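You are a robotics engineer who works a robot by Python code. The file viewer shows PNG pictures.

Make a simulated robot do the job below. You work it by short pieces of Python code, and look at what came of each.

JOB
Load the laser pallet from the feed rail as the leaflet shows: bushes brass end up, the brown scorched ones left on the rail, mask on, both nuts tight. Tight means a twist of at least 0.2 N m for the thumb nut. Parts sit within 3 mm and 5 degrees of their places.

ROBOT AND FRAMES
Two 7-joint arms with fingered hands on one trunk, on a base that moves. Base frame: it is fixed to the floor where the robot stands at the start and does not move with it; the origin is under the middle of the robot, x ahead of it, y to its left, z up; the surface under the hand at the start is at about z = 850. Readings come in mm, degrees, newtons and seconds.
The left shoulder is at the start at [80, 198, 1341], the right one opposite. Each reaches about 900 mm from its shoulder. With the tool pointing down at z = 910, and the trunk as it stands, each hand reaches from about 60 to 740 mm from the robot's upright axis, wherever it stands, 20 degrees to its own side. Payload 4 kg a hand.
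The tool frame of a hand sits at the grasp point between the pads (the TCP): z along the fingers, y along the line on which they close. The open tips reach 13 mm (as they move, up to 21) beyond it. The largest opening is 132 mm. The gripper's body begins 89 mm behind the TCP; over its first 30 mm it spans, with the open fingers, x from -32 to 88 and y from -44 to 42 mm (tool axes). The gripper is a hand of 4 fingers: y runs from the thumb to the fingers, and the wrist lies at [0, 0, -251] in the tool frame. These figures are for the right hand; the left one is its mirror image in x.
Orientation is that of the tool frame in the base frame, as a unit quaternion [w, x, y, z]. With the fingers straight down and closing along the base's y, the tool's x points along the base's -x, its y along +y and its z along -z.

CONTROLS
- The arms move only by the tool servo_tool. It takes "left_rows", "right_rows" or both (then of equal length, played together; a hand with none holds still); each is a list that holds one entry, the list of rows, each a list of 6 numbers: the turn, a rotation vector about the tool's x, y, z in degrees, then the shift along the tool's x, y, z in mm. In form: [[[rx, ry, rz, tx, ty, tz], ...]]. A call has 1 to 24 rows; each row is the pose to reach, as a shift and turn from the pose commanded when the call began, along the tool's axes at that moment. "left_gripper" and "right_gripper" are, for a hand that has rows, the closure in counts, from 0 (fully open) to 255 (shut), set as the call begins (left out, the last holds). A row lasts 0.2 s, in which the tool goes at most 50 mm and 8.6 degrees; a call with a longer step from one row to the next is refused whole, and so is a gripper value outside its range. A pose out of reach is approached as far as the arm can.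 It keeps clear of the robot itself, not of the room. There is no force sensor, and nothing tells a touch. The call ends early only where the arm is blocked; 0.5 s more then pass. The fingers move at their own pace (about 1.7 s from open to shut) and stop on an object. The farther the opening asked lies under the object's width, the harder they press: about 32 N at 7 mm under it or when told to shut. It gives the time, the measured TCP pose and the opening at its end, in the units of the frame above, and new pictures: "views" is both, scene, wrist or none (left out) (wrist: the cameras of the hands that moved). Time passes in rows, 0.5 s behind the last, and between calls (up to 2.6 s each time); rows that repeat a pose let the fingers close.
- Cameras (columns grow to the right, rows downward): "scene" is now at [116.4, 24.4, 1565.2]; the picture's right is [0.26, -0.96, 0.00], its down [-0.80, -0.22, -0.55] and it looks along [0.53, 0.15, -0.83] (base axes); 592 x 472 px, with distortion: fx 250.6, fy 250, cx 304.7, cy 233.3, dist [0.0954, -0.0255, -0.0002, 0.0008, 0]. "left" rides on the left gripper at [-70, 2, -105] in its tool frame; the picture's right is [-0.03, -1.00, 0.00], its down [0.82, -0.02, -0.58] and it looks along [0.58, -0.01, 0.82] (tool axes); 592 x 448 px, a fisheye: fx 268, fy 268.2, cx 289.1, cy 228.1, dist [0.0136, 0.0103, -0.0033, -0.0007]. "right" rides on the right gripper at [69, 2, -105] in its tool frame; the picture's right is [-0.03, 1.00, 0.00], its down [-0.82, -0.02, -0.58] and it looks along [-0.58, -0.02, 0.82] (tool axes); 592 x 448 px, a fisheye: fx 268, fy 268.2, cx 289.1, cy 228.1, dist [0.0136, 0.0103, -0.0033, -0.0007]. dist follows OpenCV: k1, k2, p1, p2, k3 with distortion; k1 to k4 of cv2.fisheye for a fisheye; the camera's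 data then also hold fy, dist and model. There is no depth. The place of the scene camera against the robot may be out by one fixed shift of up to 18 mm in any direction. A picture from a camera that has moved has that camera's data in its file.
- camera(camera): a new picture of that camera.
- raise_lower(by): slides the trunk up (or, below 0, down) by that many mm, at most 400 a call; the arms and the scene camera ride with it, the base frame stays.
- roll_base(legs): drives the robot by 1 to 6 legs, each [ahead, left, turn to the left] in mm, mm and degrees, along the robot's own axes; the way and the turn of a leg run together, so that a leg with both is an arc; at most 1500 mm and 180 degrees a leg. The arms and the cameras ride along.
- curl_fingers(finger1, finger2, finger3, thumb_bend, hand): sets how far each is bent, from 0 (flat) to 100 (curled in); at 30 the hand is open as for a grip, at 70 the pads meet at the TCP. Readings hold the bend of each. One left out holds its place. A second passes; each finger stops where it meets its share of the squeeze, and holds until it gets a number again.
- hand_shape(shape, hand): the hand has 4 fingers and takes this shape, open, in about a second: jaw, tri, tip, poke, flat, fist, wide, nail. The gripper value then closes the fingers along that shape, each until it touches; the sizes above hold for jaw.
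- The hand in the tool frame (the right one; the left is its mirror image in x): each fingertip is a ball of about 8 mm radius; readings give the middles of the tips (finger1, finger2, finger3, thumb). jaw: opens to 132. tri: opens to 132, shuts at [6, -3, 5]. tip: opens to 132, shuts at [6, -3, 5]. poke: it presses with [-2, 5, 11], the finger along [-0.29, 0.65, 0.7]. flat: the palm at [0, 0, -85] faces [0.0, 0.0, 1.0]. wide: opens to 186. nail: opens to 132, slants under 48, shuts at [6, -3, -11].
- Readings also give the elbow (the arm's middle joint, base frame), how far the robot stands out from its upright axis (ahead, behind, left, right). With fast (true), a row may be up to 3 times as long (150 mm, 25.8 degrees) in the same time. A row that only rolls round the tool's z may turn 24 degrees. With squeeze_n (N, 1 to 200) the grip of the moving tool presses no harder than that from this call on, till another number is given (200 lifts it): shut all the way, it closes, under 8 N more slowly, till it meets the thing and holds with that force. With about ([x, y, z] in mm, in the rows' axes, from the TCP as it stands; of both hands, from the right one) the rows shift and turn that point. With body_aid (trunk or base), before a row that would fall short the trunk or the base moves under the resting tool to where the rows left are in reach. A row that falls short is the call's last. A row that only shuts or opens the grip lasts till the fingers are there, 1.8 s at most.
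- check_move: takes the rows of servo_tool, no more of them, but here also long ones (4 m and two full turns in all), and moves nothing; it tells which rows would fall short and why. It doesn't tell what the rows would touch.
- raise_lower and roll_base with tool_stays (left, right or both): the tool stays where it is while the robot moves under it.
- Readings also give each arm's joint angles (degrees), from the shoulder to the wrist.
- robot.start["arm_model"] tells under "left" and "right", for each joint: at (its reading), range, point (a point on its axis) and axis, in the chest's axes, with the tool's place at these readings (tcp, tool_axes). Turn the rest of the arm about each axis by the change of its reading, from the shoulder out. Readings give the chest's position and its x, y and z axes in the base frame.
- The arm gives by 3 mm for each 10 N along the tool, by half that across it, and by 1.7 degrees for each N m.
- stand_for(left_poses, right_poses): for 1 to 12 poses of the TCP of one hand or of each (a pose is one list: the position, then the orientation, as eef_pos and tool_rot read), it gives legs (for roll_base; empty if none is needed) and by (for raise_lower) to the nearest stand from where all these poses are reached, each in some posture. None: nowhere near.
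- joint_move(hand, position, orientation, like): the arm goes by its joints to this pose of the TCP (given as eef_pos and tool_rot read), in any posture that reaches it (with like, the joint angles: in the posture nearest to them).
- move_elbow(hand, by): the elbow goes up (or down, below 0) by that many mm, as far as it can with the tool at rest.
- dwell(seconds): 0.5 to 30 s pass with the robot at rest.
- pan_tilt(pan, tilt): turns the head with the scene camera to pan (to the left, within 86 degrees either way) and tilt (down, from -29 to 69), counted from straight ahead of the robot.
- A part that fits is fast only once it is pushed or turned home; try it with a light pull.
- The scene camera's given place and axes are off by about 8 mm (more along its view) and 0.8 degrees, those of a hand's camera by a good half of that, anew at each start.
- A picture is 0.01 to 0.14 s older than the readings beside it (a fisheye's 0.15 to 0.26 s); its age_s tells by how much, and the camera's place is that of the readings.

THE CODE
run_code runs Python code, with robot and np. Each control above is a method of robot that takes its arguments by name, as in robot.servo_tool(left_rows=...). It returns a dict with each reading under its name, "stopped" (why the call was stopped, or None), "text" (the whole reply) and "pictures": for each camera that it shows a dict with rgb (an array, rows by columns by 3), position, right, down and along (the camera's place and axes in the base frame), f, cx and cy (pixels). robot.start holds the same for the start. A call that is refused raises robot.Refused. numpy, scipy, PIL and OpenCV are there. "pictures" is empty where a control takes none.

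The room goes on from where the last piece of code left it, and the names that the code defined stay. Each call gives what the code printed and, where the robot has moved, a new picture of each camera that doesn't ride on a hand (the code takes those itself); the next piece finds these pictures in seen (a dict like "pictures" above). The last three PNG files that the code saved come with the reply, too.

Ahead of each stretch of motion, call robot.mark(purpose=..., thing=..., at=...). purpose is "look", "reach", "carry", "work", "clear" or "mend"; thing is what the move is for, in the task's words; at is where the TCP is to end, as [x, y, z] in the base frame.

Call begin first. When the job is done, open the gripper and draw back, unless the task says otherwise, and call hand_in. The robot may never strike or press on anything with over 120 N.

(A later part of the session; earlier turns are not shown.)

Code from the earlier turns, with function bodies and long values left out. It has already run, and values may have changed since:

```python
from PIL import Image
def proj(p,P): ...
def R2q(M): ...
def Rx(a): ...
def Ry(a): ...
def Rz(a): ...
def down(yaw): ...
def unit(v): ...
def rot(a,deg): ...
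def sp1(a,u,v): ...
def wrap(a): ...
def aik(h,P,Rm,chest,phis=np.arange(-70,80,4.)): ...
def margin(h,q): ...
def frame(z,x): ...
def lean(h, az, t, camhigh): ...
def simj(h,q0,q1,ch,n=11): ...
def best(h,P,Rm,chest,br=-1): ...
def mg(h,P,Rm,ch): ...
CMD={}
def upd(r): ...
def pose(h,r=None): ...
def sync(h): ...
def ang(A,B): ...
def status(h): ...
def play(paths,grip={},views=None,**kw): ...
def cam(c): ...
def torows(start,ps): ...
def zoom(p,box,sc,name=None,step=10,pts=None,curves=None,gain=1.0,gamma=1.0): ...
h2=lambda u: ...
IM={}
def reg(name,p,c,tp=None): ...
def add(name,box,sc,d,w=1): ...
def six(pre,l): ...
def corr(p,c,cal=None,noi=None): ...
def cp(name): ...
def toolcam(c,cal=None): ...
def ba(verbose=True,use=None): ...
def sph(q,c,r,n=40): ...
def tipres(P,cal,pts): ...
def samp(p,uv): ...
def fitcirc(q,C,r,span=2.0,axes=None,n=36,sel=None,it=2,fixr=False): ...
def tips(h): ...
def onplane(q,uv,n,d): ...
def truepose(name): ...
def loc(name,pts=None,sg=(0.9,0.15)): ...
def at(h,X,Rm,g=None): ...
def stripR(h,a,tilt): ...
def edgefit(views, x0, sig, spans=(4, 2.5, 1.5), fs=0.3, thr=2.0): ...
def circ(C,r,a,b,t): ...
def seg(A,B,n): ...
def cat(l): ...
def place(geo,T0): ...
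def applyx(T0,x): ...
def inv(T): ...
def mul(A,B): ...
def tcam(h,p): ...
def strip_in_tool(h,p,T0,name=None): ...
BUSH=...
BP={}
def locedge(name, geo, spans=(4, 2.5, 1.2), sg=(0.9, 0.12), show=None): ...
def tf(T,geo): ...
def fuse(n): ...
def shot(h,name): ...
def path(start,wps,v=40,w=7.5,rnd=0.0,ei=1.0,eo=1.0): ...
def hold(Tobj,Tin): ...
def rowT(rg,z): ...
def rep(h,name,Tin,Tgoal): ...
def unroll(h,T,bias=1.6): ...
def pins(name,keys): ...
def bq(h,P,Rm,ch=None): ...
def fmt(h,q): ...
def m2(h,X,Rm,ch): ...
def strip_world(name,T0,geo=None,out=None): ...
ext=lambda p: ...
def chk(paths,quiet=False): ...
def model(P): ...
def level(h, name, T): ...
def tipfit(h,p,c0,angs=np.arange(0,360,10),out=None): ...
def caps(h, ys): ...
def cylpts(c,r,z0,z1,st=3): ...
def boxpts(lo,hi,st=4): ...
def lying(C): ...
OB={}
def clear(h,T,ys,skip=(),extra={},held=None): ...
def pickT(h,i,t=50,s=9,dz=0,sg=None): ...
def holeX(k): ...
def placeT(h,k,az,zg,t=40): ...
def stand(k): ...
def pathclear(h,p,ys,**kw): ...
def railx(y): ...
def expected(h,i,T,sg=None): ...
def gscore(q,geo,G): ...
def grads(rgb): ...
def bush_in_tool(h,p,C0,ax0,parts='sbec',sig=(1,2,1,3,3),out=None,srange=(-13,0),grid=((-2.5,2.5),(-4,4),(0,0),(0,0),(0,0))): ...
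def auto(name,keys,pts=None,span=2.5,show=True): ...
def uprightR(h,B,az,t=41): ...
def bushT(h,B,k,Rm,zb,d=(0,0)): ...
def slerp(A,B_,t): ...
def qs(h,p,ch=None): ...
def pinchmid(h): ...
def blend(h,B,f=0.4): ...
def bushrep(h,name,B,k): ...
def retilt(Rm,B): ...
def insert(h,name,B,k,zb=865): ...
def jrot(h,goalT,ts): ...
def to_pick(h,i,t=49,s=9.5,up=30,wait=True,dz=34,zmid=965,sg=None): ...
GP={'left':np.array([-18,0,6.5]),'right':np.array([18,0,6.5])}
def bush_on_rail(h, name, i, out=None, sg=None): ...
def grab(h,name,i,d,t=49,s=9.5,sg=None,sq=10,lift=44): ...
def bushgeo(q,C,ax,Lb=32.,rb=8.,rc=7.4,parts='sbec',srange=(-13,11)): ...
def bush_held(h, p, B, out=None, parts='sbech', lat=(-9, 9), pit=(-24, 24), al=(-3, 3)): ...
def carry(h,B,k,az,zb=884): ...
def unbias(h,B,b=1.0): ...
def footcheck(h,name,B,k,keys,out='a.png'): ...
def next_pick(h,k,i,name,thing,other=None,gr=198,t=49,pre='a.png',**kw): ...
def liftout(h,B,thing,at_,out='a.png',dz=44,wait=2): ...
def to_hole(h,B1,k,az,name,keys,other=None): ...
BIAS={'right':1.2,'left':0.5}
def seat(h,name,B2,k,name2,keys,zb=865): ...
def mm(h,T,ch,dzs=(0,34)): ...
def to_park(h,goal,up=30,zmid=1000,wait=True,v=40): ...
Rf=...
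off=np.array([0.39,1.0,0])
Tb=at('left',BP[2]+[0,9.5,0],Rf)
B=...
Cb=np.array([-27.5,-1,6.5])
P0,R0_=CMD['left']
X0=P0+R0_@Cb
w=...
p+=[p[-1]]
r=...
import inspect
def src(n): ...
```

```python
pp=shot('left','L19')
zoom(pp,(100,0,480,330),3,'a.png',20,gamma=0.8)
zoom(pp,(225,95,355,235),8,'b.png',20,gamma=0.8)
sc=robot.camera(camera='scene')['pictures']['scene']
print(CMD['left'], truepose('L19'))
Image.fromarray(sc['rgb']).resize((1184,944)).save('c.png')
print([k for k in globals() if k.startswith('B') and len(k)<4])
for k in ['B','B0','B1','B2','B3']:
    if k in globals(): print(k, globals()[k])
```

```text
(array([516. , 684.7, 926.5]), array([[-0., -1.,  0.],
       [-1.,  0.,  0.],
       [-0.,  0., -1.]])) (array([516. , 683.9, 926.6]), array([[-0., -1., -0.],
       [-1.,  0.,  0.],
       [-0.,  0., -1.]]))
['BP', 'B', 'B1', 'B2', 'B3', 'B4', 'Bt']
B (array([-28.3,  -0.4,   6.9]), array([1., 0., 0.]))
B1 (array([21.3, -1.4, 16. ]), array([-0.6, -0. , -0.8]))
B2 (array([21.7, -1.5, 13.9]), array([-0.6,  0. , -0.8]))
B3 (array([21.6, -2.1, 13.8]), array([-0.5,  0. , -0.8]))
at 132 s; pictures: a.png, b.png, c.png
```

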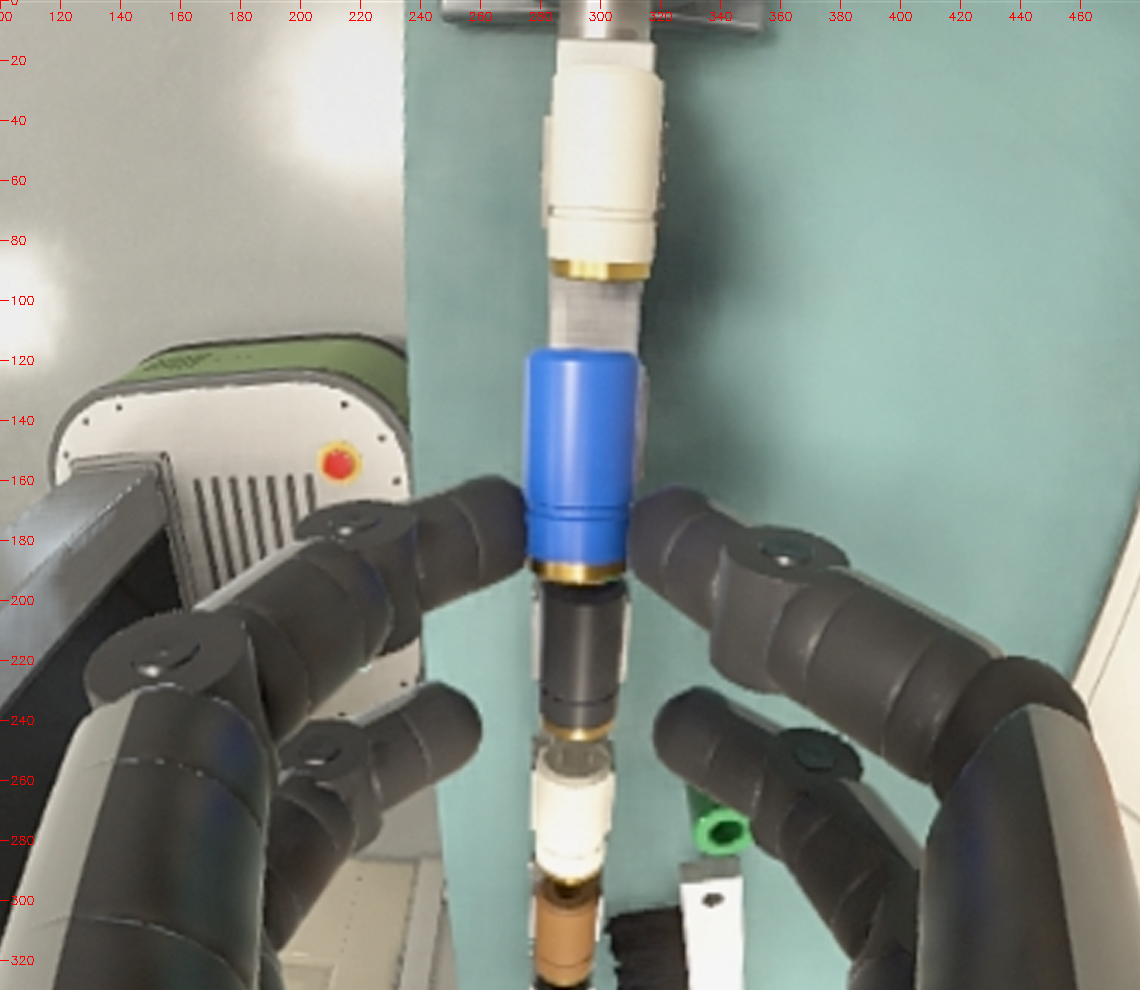

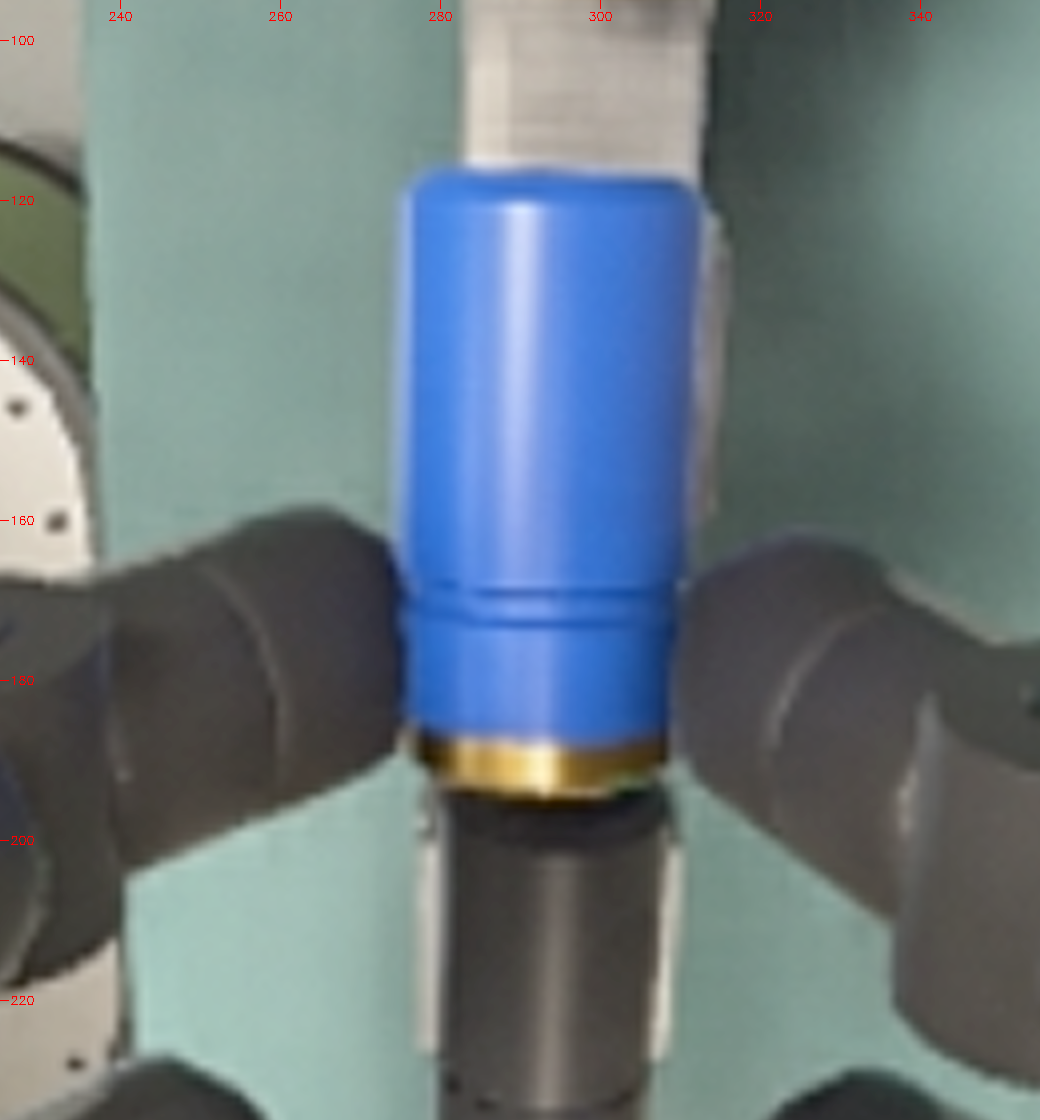

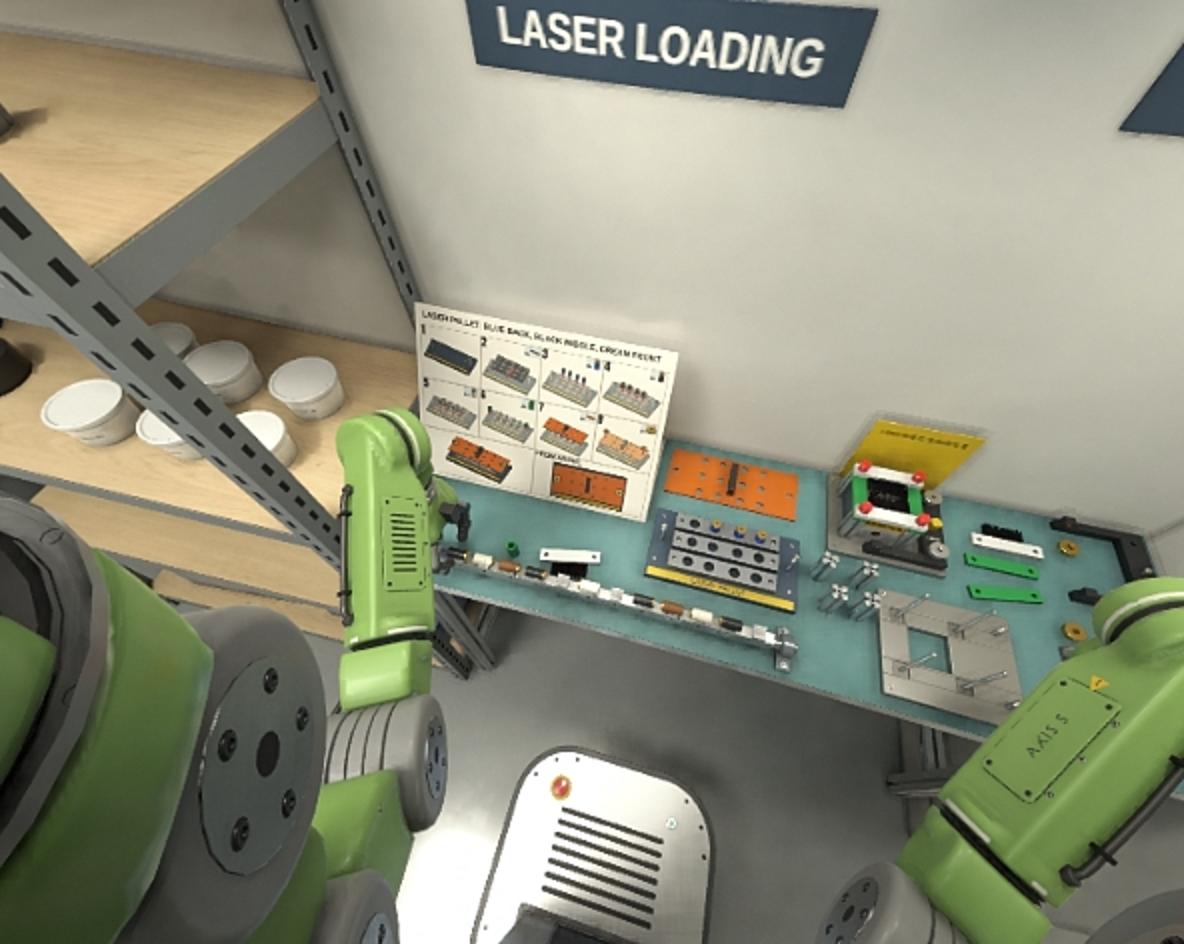

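```python
h='left'
Bh=bush_held(h,pp,B,'a.png',parts='sbec',lat=(-6,6),pit=(-20,20))
T=truepose('L19'); print('held world',T[0]+T[1]@Bh[0],T[1]@Bh[1])
for i in (1,3,4):
    bush_on_rail(h,'L19',i,None)
q=tcam(h,pp)
cur=[]
pts=np.vstack([proj(q,bushgeo(q,*expected(h,i,T),parts='sbec')[0]) for i in (1,3,4)])
zoom(pp,(220,0,380,320),4,'b.png',20,pts=pts,gamma=0.8);
```

```text
held bush [-28.9, -1.4, 7.7] pinch at 11.4 x [-0.08, -0.73, 0.93, -0.04, -10.36] angle to tool z 80.1 lat 0.2 {'n': 51, 'N': 57, 'med': 0.17, 'inl': 0.82, 'sd': [0.13, 0.15, 0.23, 0.4, 1.08]}
held world [517.4 712.8 919. ] [-0.  -1.   0.2]
bush in tool [-68.9, -3.4, 26.64] shift(lat,along,norm) tilt(lat,pitch) [-1.12, 0.81, -0.09, 0.04, -0.01] {'n': 49, 'N': 57, 'med': 0.17, 'inl': 0.96, 'sd': [0.05, 0.04, 0.21, 0.16, 0.2]}
bush offset [1.12, -0.82, 0.09] true-cmd [0.0, -0.8, 0.1]
bush in tool [17.71, -2.67, 28.97] shift(lat,along,norm) tilt(lat,pitch) [-0.99, 2.42, 2.38, 0.06, -0.01] {'n': 50, 'N': 57, 'med': 0.16, 'inl': 0.98, 'sd': [0.05, 0.36, 0.46, 0.18, 0.2]}
bush offset [0.97, -2.43, -2.39] true-cmd [0.0, -0.8, 0.1]
bush in tool [57.39, -2.41, 25.05] shift(lat,along,norm) tilt(lat,pitch) [-0.76, -0.41, -1.45, 1.66, 0.07] {'n': 46, 'N': 57, 'med': 0.33, 'inl': 0.76, 'sd': [0.08, 0.51, 0.5, 0.36, 0.21]}
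bush offset [1.03, 0.39, 1.45] true-cmd [0.0, -0.8, 0.1]
at 132 s; pictures: a.png, b.png
```

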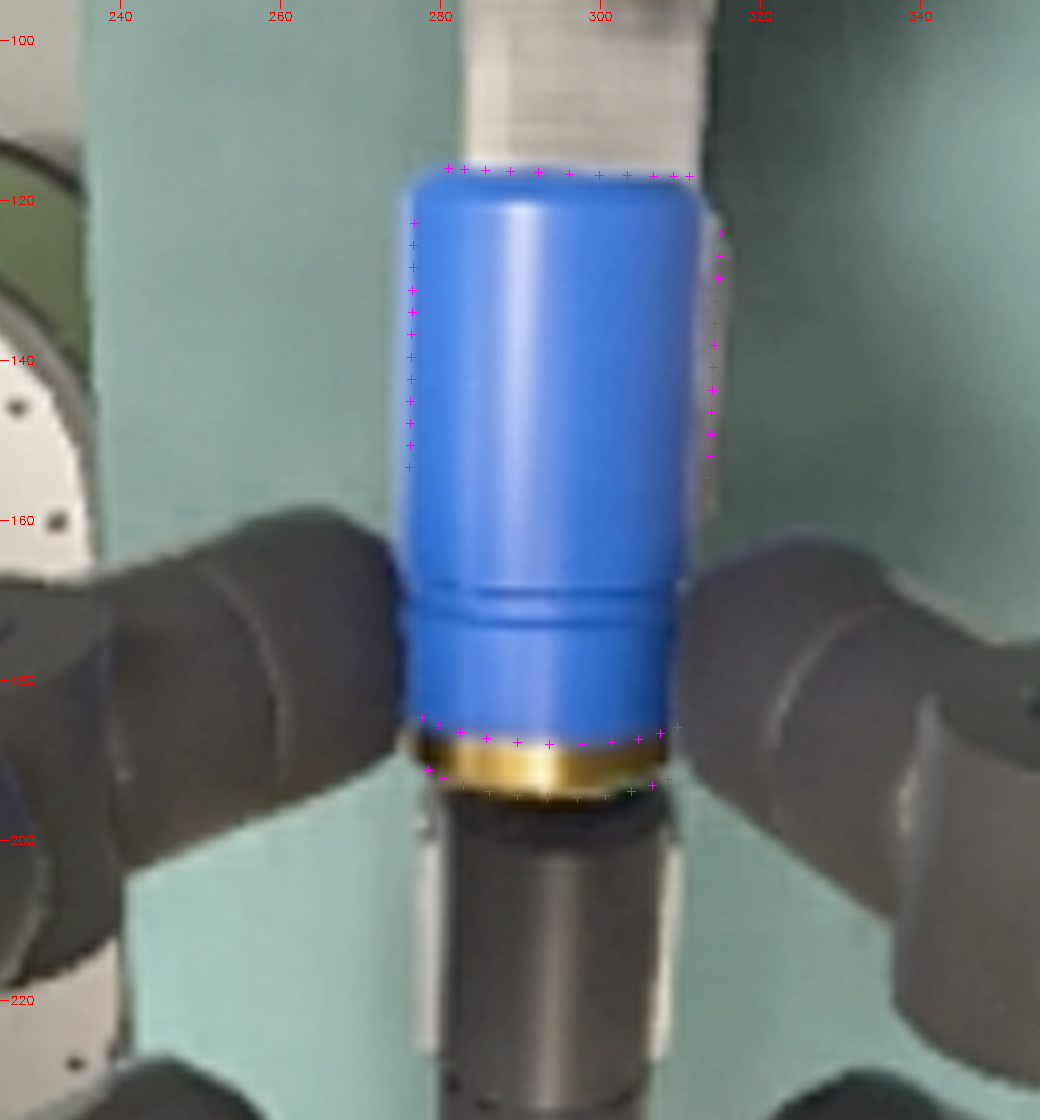

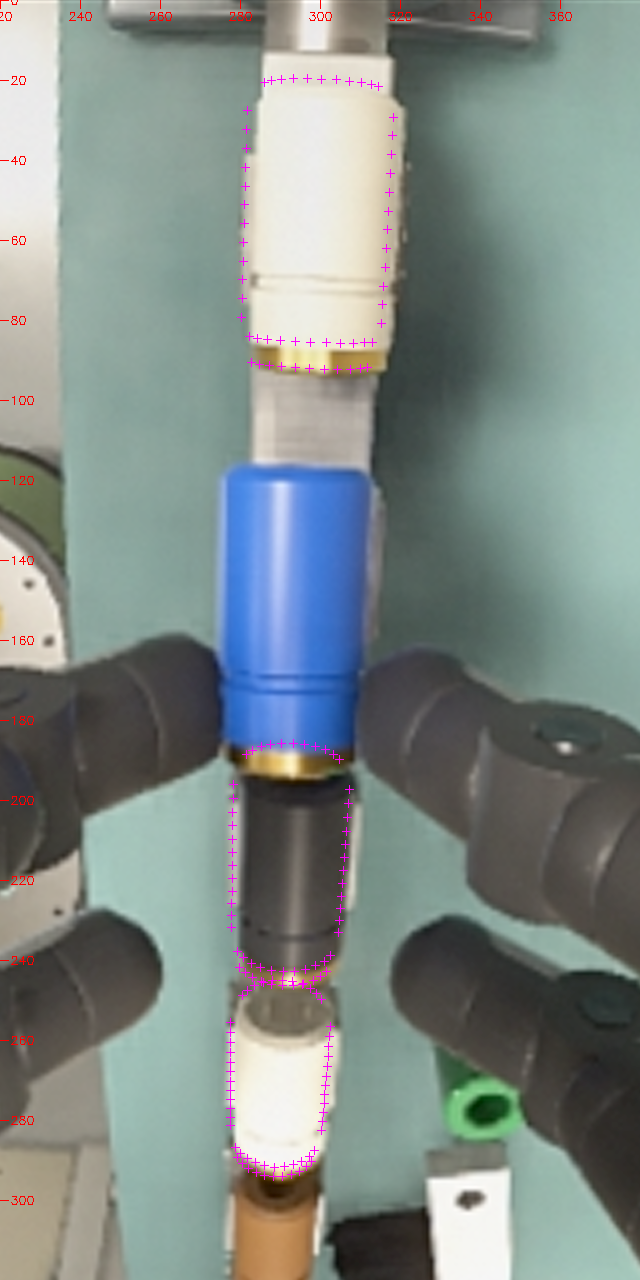

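```python
h='left'
CMD[h]=truepose('L19'); P0,R0=CMD[h]
goal=P0+[2.0,-1.6,0]; goal[2]=907.0
robot.mark(purpose='carry',thing='blue bush (turned end for end) back into its cradle',at=[float(v) for v in goal])
p=path(CMD[h],[(np.r_[goal[:2],917],R0,9),(goal,R0,6)],rnd=0.4,eo=1.6); p+=[p[-1]]
r=play({h:p}); print(tips(h)[[0,3]])
pp=shot(h,'L20'); zoom(pp,(190,60,400,280),5,'a.png',20,gamma=0.8)
BUSH[2]=('blue',-1)
Bq=bush_in_tool(h,pp,*expected(h,2,truepose('L20')),sig=(2,2,.4,.2,.2),srange=(-13,0),parts='bec',grid=((-2,2),(-3,3),(0,0),(0,0),(0,0)),out='b.png')
T=truepose('L20'); print(T[0]+T[1]@Bq[0])
```

```text
left t 134.0 P [516.4 682.5 907.3] err [-1.6  0.2  0.3] rot err [-0.  -0.4 -0.1] gap 14.6 q [ 25.5 -30.7  57.6  74.3 135.5 126.  -69.8] stopped None
[[-17.8  11.2   6.5]
 [-17.7 -18.2   7.3]]
bush in tool [-28.05, -2.14, 8.22] shift(lat,along,norm) tilt(lat,pitch) [-0.58, -0.26, 1.51, -0.03, -0.05] {'n': 27, 'N': 33, 'med': 0.18, 'inl': 0.85, 'sd': [0.1, 0.11, 0.25, 0.2, 0.21]}
[518.5 711.5 898.5]
at 134 s; pictures: scene, a.png, b.png
```

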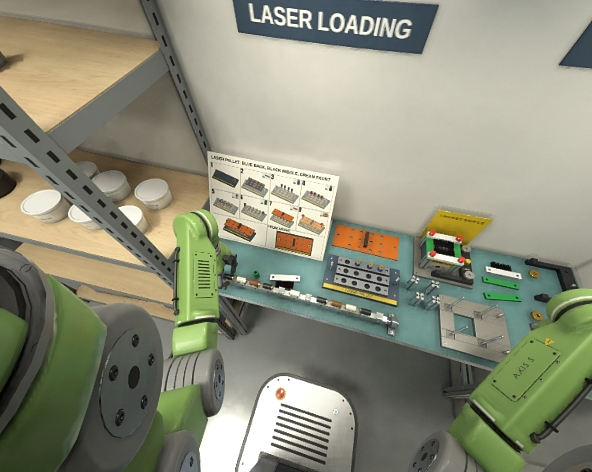

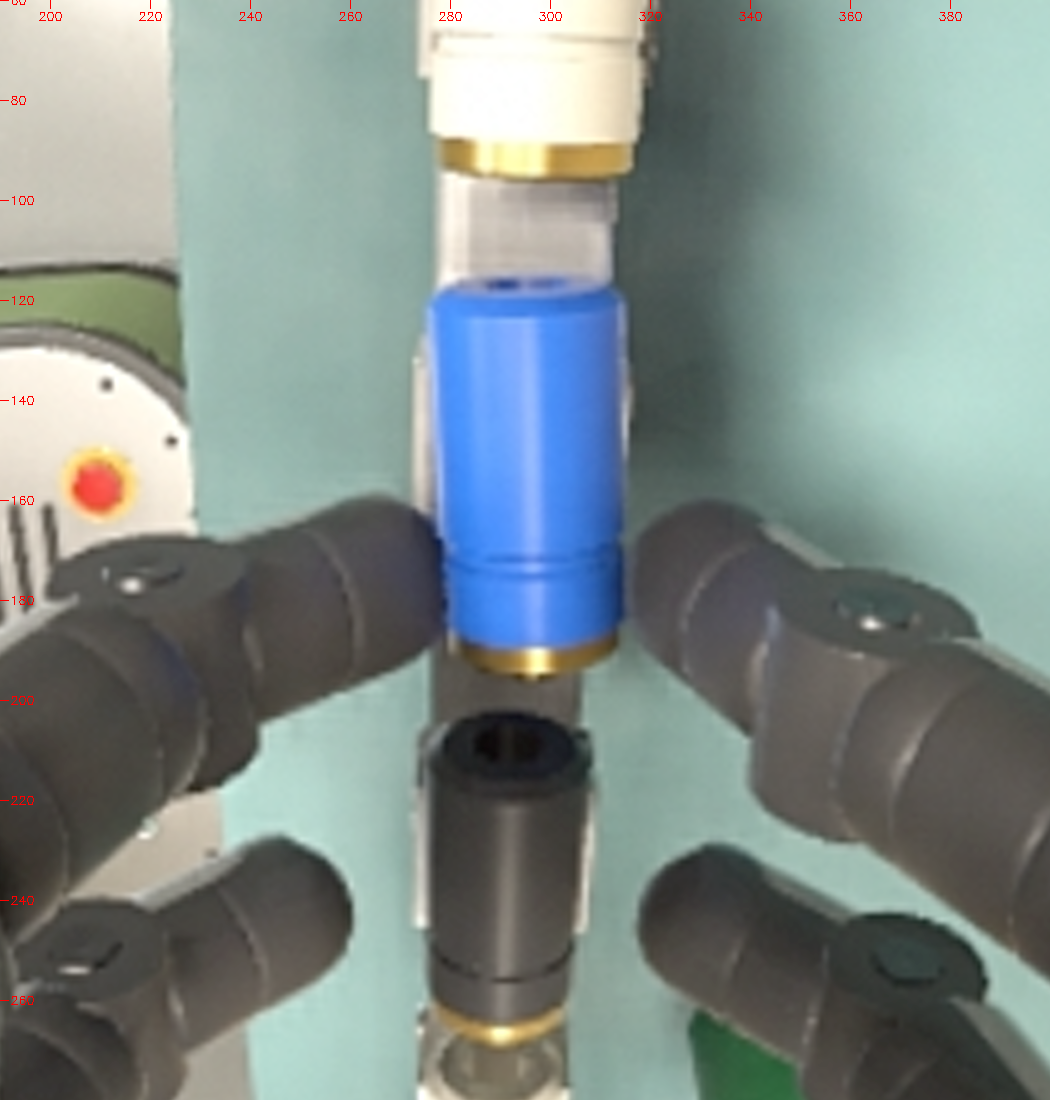

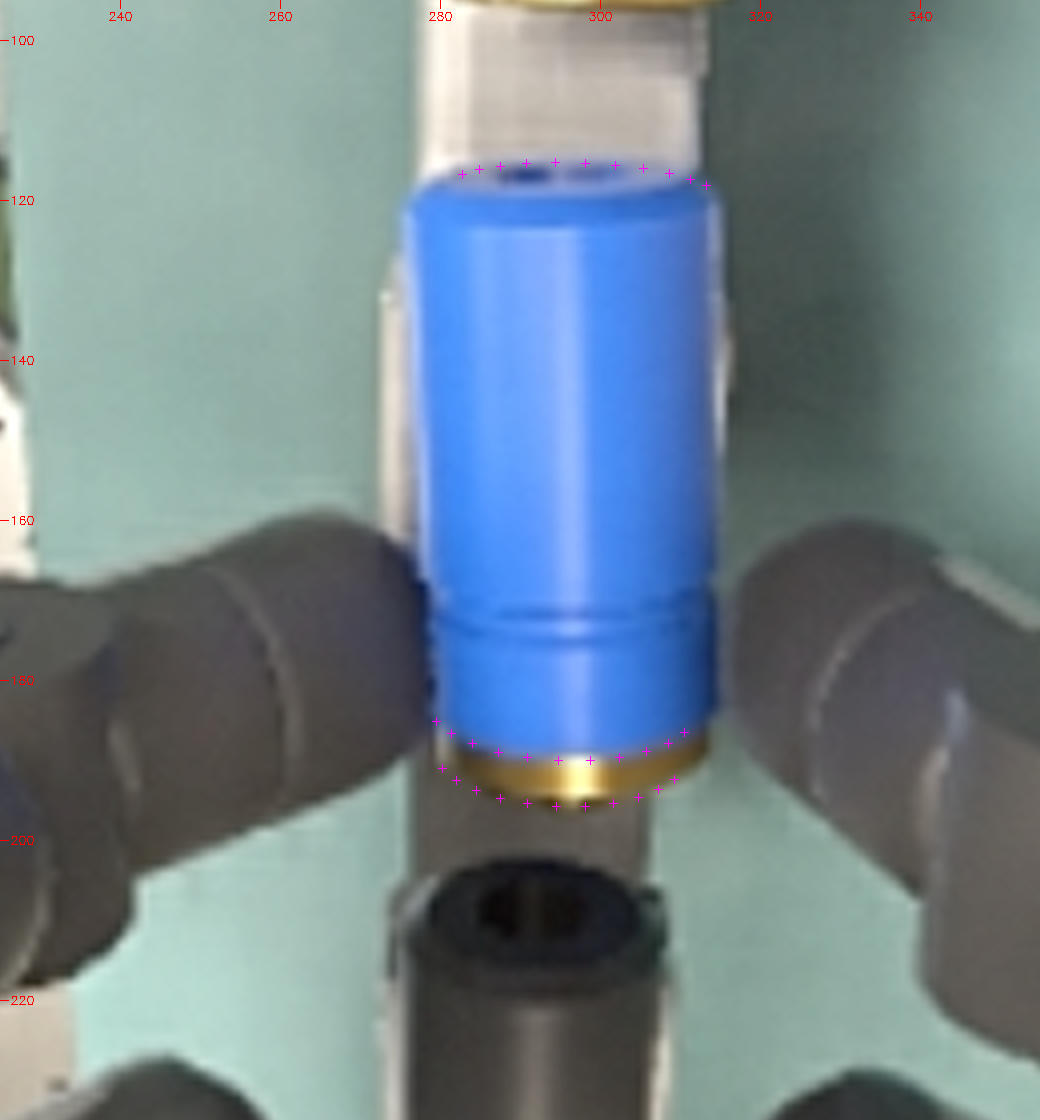

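```python
h='left'
T=truepose('L20'); print(T[0],CMD[h][0])
g=pickT(h,2,49,9.5,1.0); g=(g[0]+[0.5,0,0],g[1])
G0=CMD[h][0]+CMD[h][1]@GP[h]; G1=g[0]+g[1]@GP[h]
w=[at(h,G0*(1-t)+G1*t+[0,0,2*np.sin(np.pi*t)],slerp(CMD[h][1],g[1],t)) for t in (0.2,0.4,0.6,0.8)]+[g]
p=[CMD[h]]+path(CMD[h],w,w=8,rnd=0.3,eo=1.6); p+=[p[-1]]
qs(h,p); pathclear(h,p,[23]*4,skip=('b2',))
if chk({h:p},True):
    robot.mark(purpose='reach',thing='blue bush, gripped anew for standing it brass end up',at=[float(v) for v in g[0]])
    play({h:p},grip={h:198}); pp=shot(h,'L21'); d=bush_on_rail(h,'L21',2,'a.png'); print(tips(h))
```

```text
[516.2 683.4 906.7] [518.  682.3 907. ]
margins [31, 33, 38, 40, 40, 42, 43, 44, 44, 44] q5 [132, 118, 97, 90] q7 [-71, -57, -39, -36]
least clearance (6.2, 'rail', 'f22') row 7 of 10
left t 137.4 P [518.5 685.  890.9] err [ 0.2  0.  -0.8] rot err [-0.  -0.2  0.1] gap 30.4 q [ -8.8 -28.8  44.8  70.   93.5 114.9 -29.1] stopped None
bush in tool [-23.75, 1.08, 15.65] shift(lat,along,norm) tilt(lat,pitch) [0.4, -1.26, 1.4, -0.03, 0.19] {'n': 59, 'N': 59, 'med': 0.16, 'inl': 0.95, 'sd': [0.03, 0.13, 0.25, 0.14, 0.24]}
bush offset [-0.4, 1.26, -1.37] true-cmd [0.1, 0.1, -0.7]
[[-18.3  22.5   5.2]
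 [ 17.8  22.4   4.3]
 [ 18.3 -22.1   4.6]
 [-18.4 -23.1   4.7]]
at 137 s; pictures: scene, a.png
```

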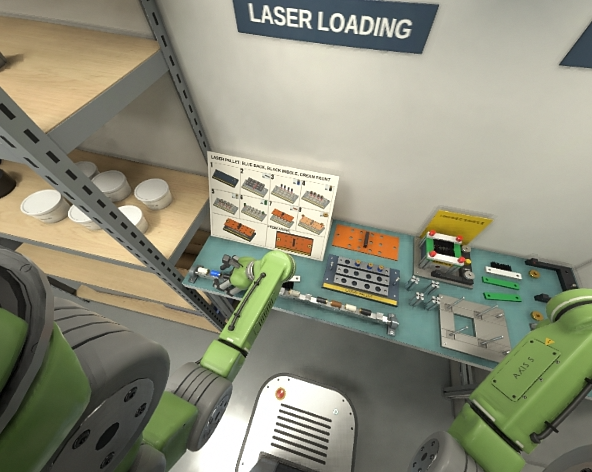

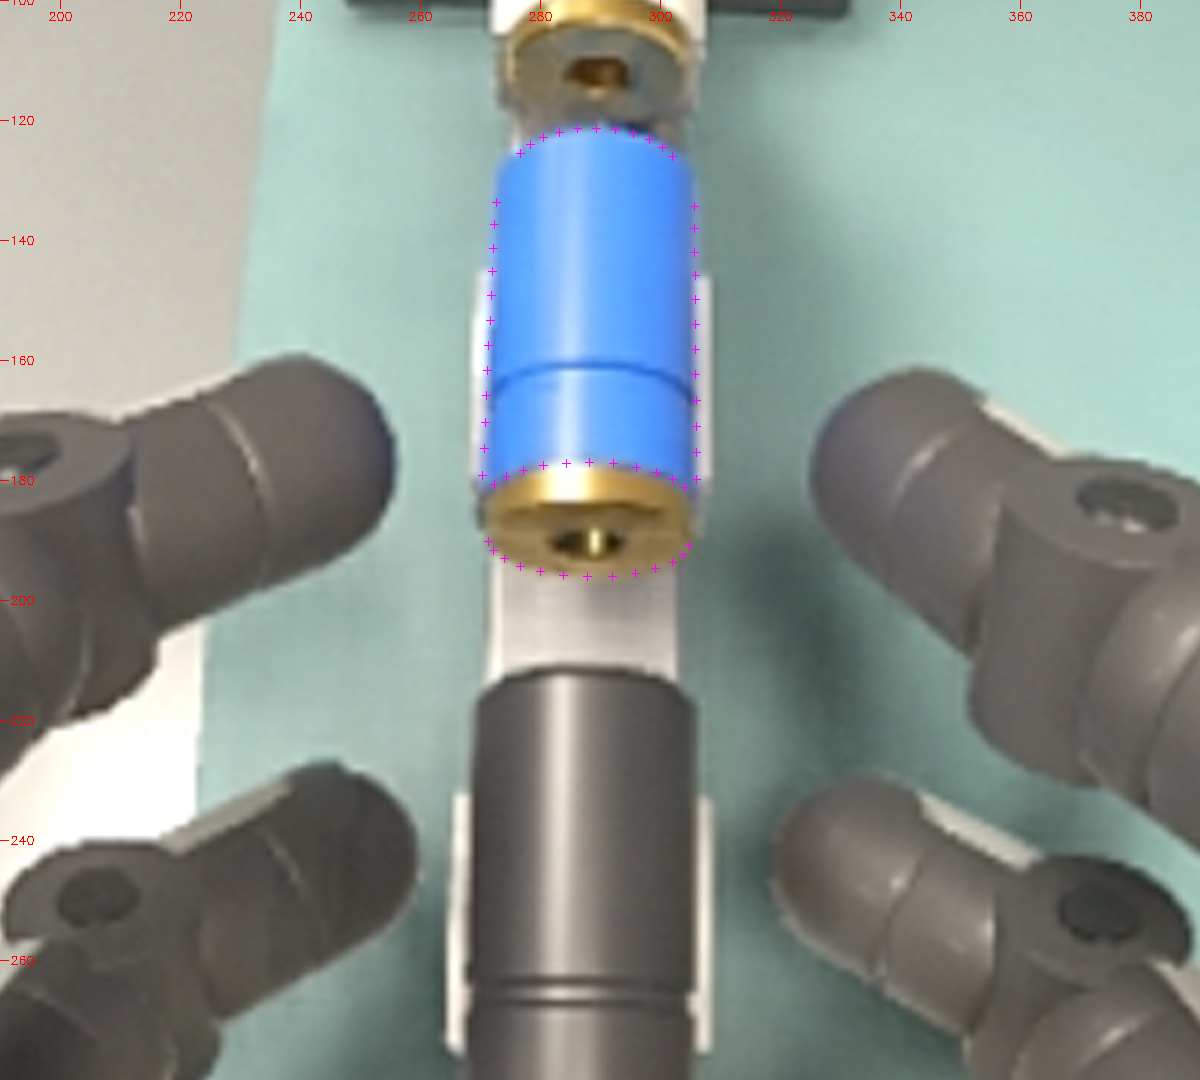

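```python
h='left'
r=upd(robot.curl_fingers(finger1=70,thumb_bend=65,hand=h)); print(tips(h)[[0,3]].tolist(),r[h+'_bend'],r[h+'_finger_gap'])
B=bush_in_tool(h,cam(h),*expected(h,2,pose(h)),sig=(2,2,.7,1,1),grid=((-3,3),(-3,3),(0,0),(0,0),(0,0)),out='b.png')
del OB['b2']
B1=liftout(h,B,'blue bush to back strip hole 4',holeX('X4')+[0,0,890])
```

```text
[[-18.3, 15.4, 6.8], [-18.4, -15.9, 4.9]] [65.0, 61.0, 61.0, 65.0] 16.1
bush in tool [-24.92, 0.15, 13.76] shift(lat,along,norm) tilt(lat,pitch) [-0.07, -1.83, -1.13, -0.5, -0.86] {'n': 56, 'N': 59, 'med': 0.16, 'inl': 0.91, 'sd': [0.05, 0.17, 0.31, 0.19, 0.32]}
left t 140.4 P [517.7 686.1 935.9] err [-0.6  1.1  0.2] rot err [-0.3 -0.1  0.1] gap 13.5 q [ -8.4 -33.4  51.6  74.4  89.7 121.2 -37.8] stopped None
[[-17.9, 11.5, 6.9], [-18.4, -15.9, 4.9]] 13.5
held bush [-22.5, -1.8, 16.7] pinch at 11.2 x [0.28, -0.82, 1.95, -0.33, -8.47] angle to tool z 31.6 lat -0.5 {'n': 65, 'N': 69, 'med': 0.19, 'inl': 0.88, 'sd': [0.05, 0.15, 0.29, 0.2, 0.32]}
at 140 s; pictures: scene, b.png, a.png
```

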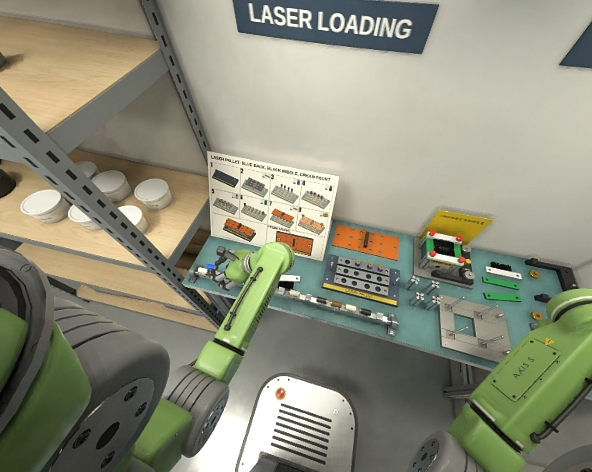

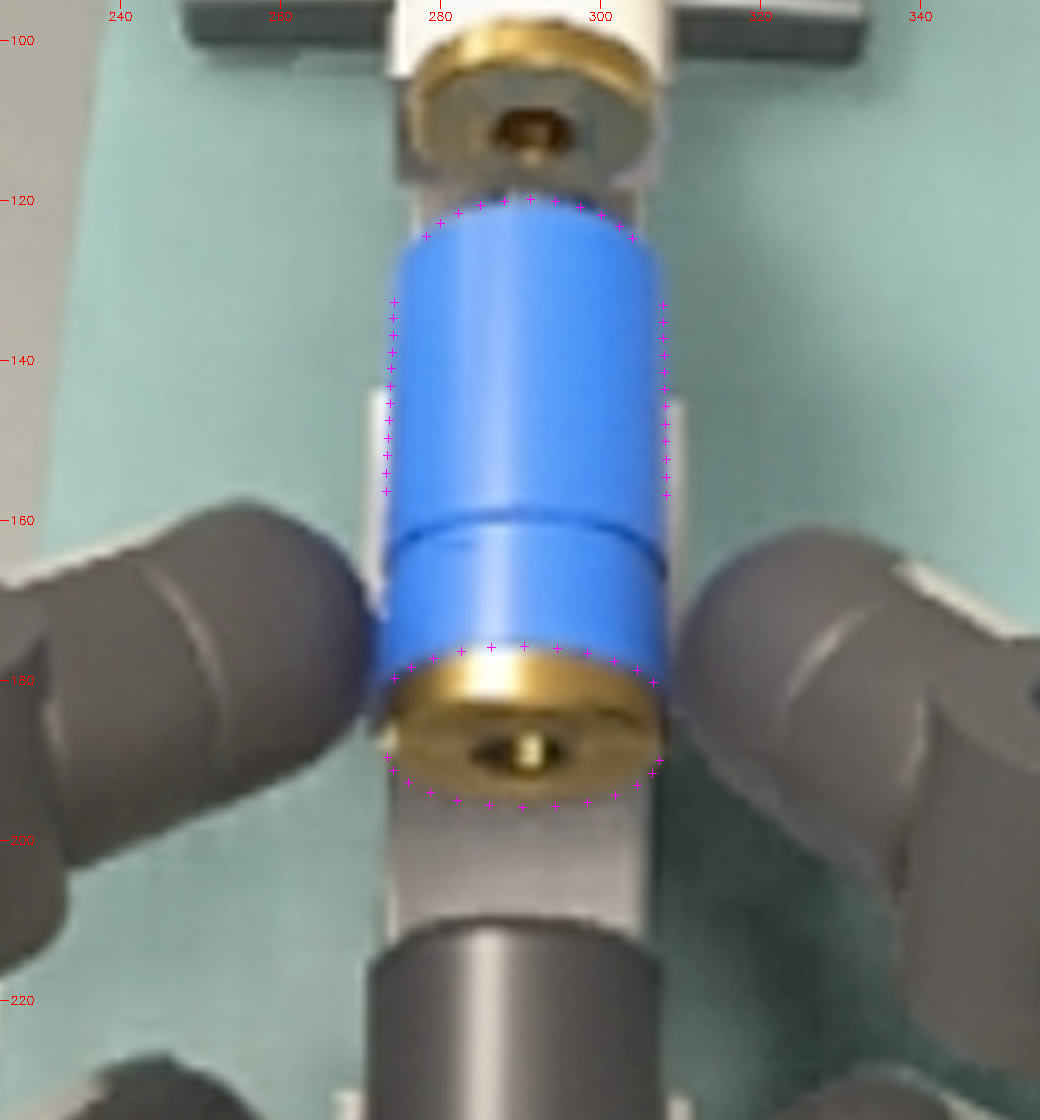

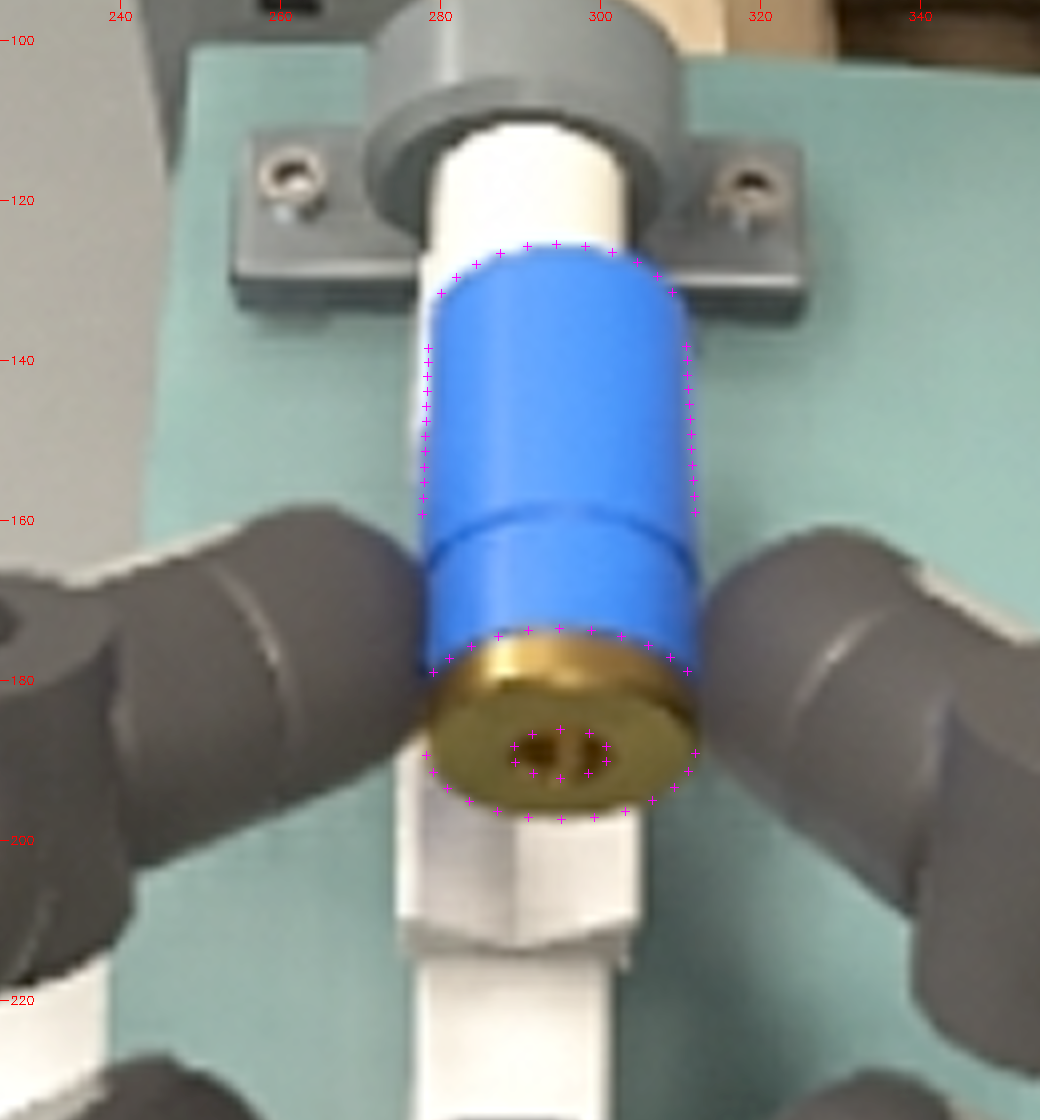

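```python
BIAS['left']=1.0
B2=to_hole('left',B1,'X4',225,'L22',['Y4','Y3','Z4','Z3','Y2','Z2','X5','Y5','Z5'])
```

```text
margins [37, 35, 35, 34, 34, 34, 34, 34, 34, 33, 34, 35, 36, 39, 42, 43, 44, 46, 42, 38, 38, 38, 38] q5 [86, 90, 90, 94, 99, 104, 109, 110] q7 [-39, -7, 16, 45, 74, 102, 129, 133]
least clearance (6.0, 'b4', 'f22') row 1 of 23
left t 145.6 P [683.2 320.1 926.5] err [-0.3 -1.3  0.5] rot err [-0.3 -0.2  0.1] gap 13.5 q [-40.   21.5   9.7  67.5 109.2 116.8 132.4] stopped None
[[-17.9, 11.5, 6.9], [-18.4, -15.9, 4.9]] 13.5
held bush [-23.0, -1.9, 16.3] pinch at 11.4 x [0.31, 0.1, 1.56, 0.66, 1.24] angle to tool z 32.9 lat 0.2 {'n': 64, 'N': 69, 'med': 0.18, 'inl': 0.91, 'sd': [0.06, 0.19, 0.29, 0.2, 0.31]}
Y4 [0.7, 2.5] 17.2 0.05 ; Y3 [0.7, 2.4] 17.2 0.05 ; Z4 [0.5, 2.3] 17.3 0.04 ; Z3 [0.5, 2.2] 17.7 0.09 ; Y2 [0.8, -1.6] 16.6 0.29 BAD; Z2 [-1.4, 2.9] 16.1 0.23 BAD; X5 [0.3, -2.0] 8.0 0.19 BAD; Y5 [0.7, 2.4] 7.1 0.15 ; Z5 [0.5, 2.4] 7.2 0.09 ; 
loc L22 [-0.47, -2.12, -0.46, 0.04, 0.06, -0.01] rms 0.13
bush foot [672.3 311.8 884.9] off [-2.32, -3.73] tilt [1.2, 0.6] true-cmd [-1.0, -2.5, 0.2]
at 146 s; pictures: scene, b.png, c.png
```

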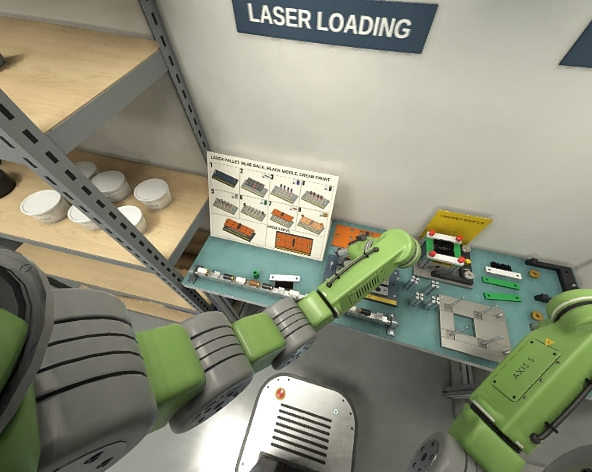

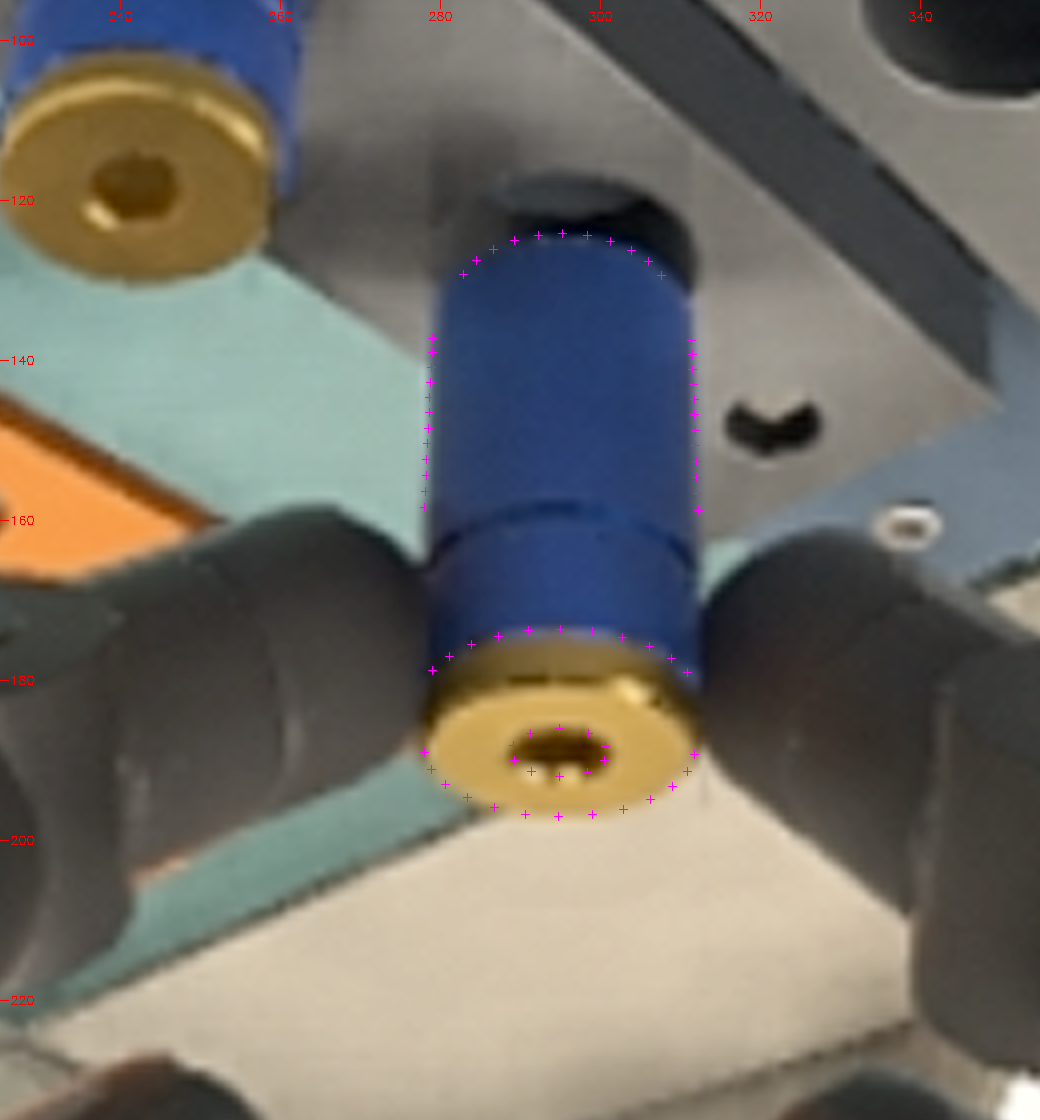

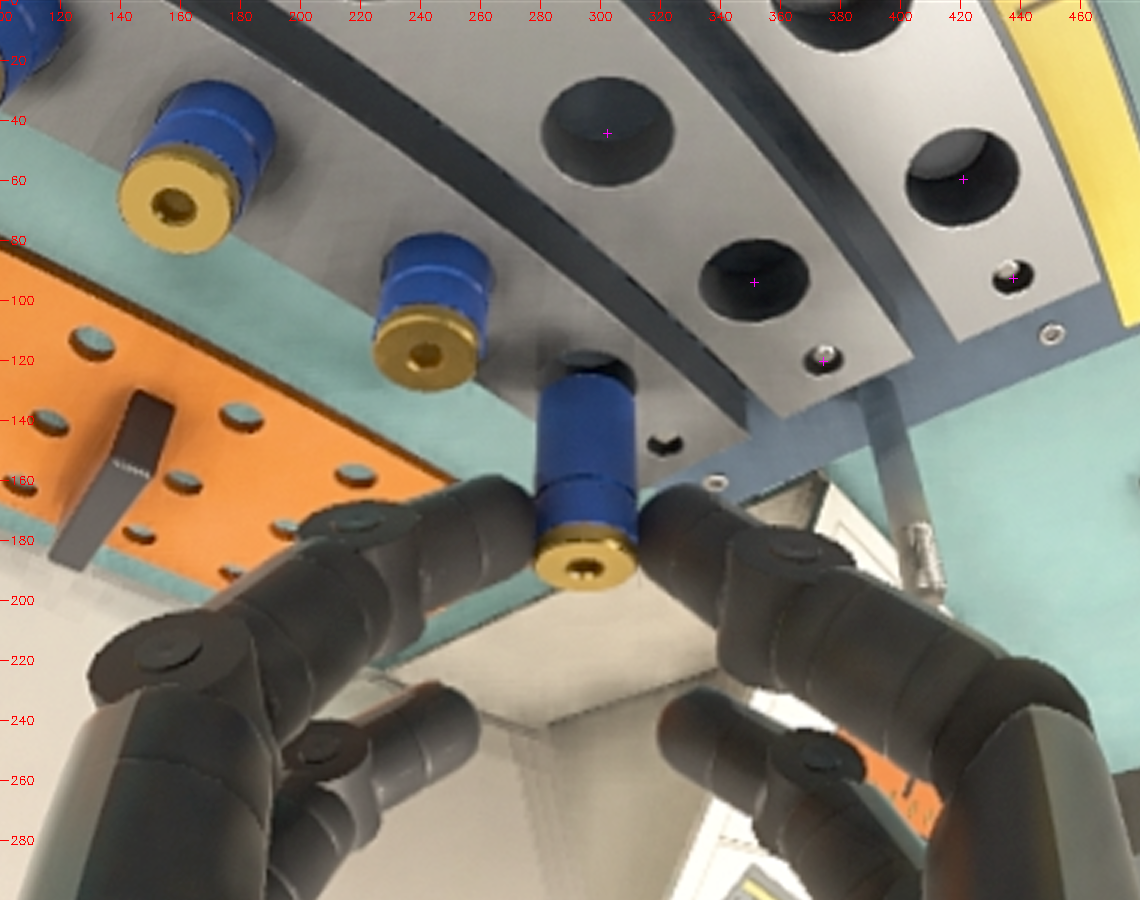

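```python
h='left'
def seatclear(h,B2,k,name,zbs=(865,867,869)):
    B3=unbias(h,B2,BIAS[h]); Rm=retilt(truepose(name)[1],B3)
    for zb in zbs:
        T=bushT(h,B3,k,Rm,zb); print(zb,clear(h,T,[12,23,23,16]),clear(h,T,[23]*4))
seatclear(h,B2,'X4','L22')
seat(h,'L22',B2,'X4','L23',['Y4','Y3','Z4','Y5','Z5'])
```

```text
865 (3.4, 'X3', 'f12') (5.0, 'X3', 'f12')
867 (4.5, 'X3', 'f12') (5.6, 'X3', 'f12')
869 (5.7, 'X3', 'f12') (6.3, 'X3', 'f12')
least clearance (4.3, 'X3', 'f12') row 0 of 1
left t 147.3 P [686.  325.  906.6] err [2.1 2.8 0. ] rot err [0.3 0.2 0.1] gap 12.9 q [-40.1  22.1   7.3  65.6 110.6 112.  137. ] stopped None
[[-17.9, 11.5, 6.9], [-17.8, -16.6, 4.2]]
loc L23 [-1.15, -1.11, 0.48, 0.11, 0.02, -0.02] rms 0.12
bush foot [674.3 317.9 865.2] off [-0.34, 2.42] tilt [0.2, -0.4] true-cmd [-0.2, 2.1, 0.2]
at 147 s; pictures: scene, a.png
```

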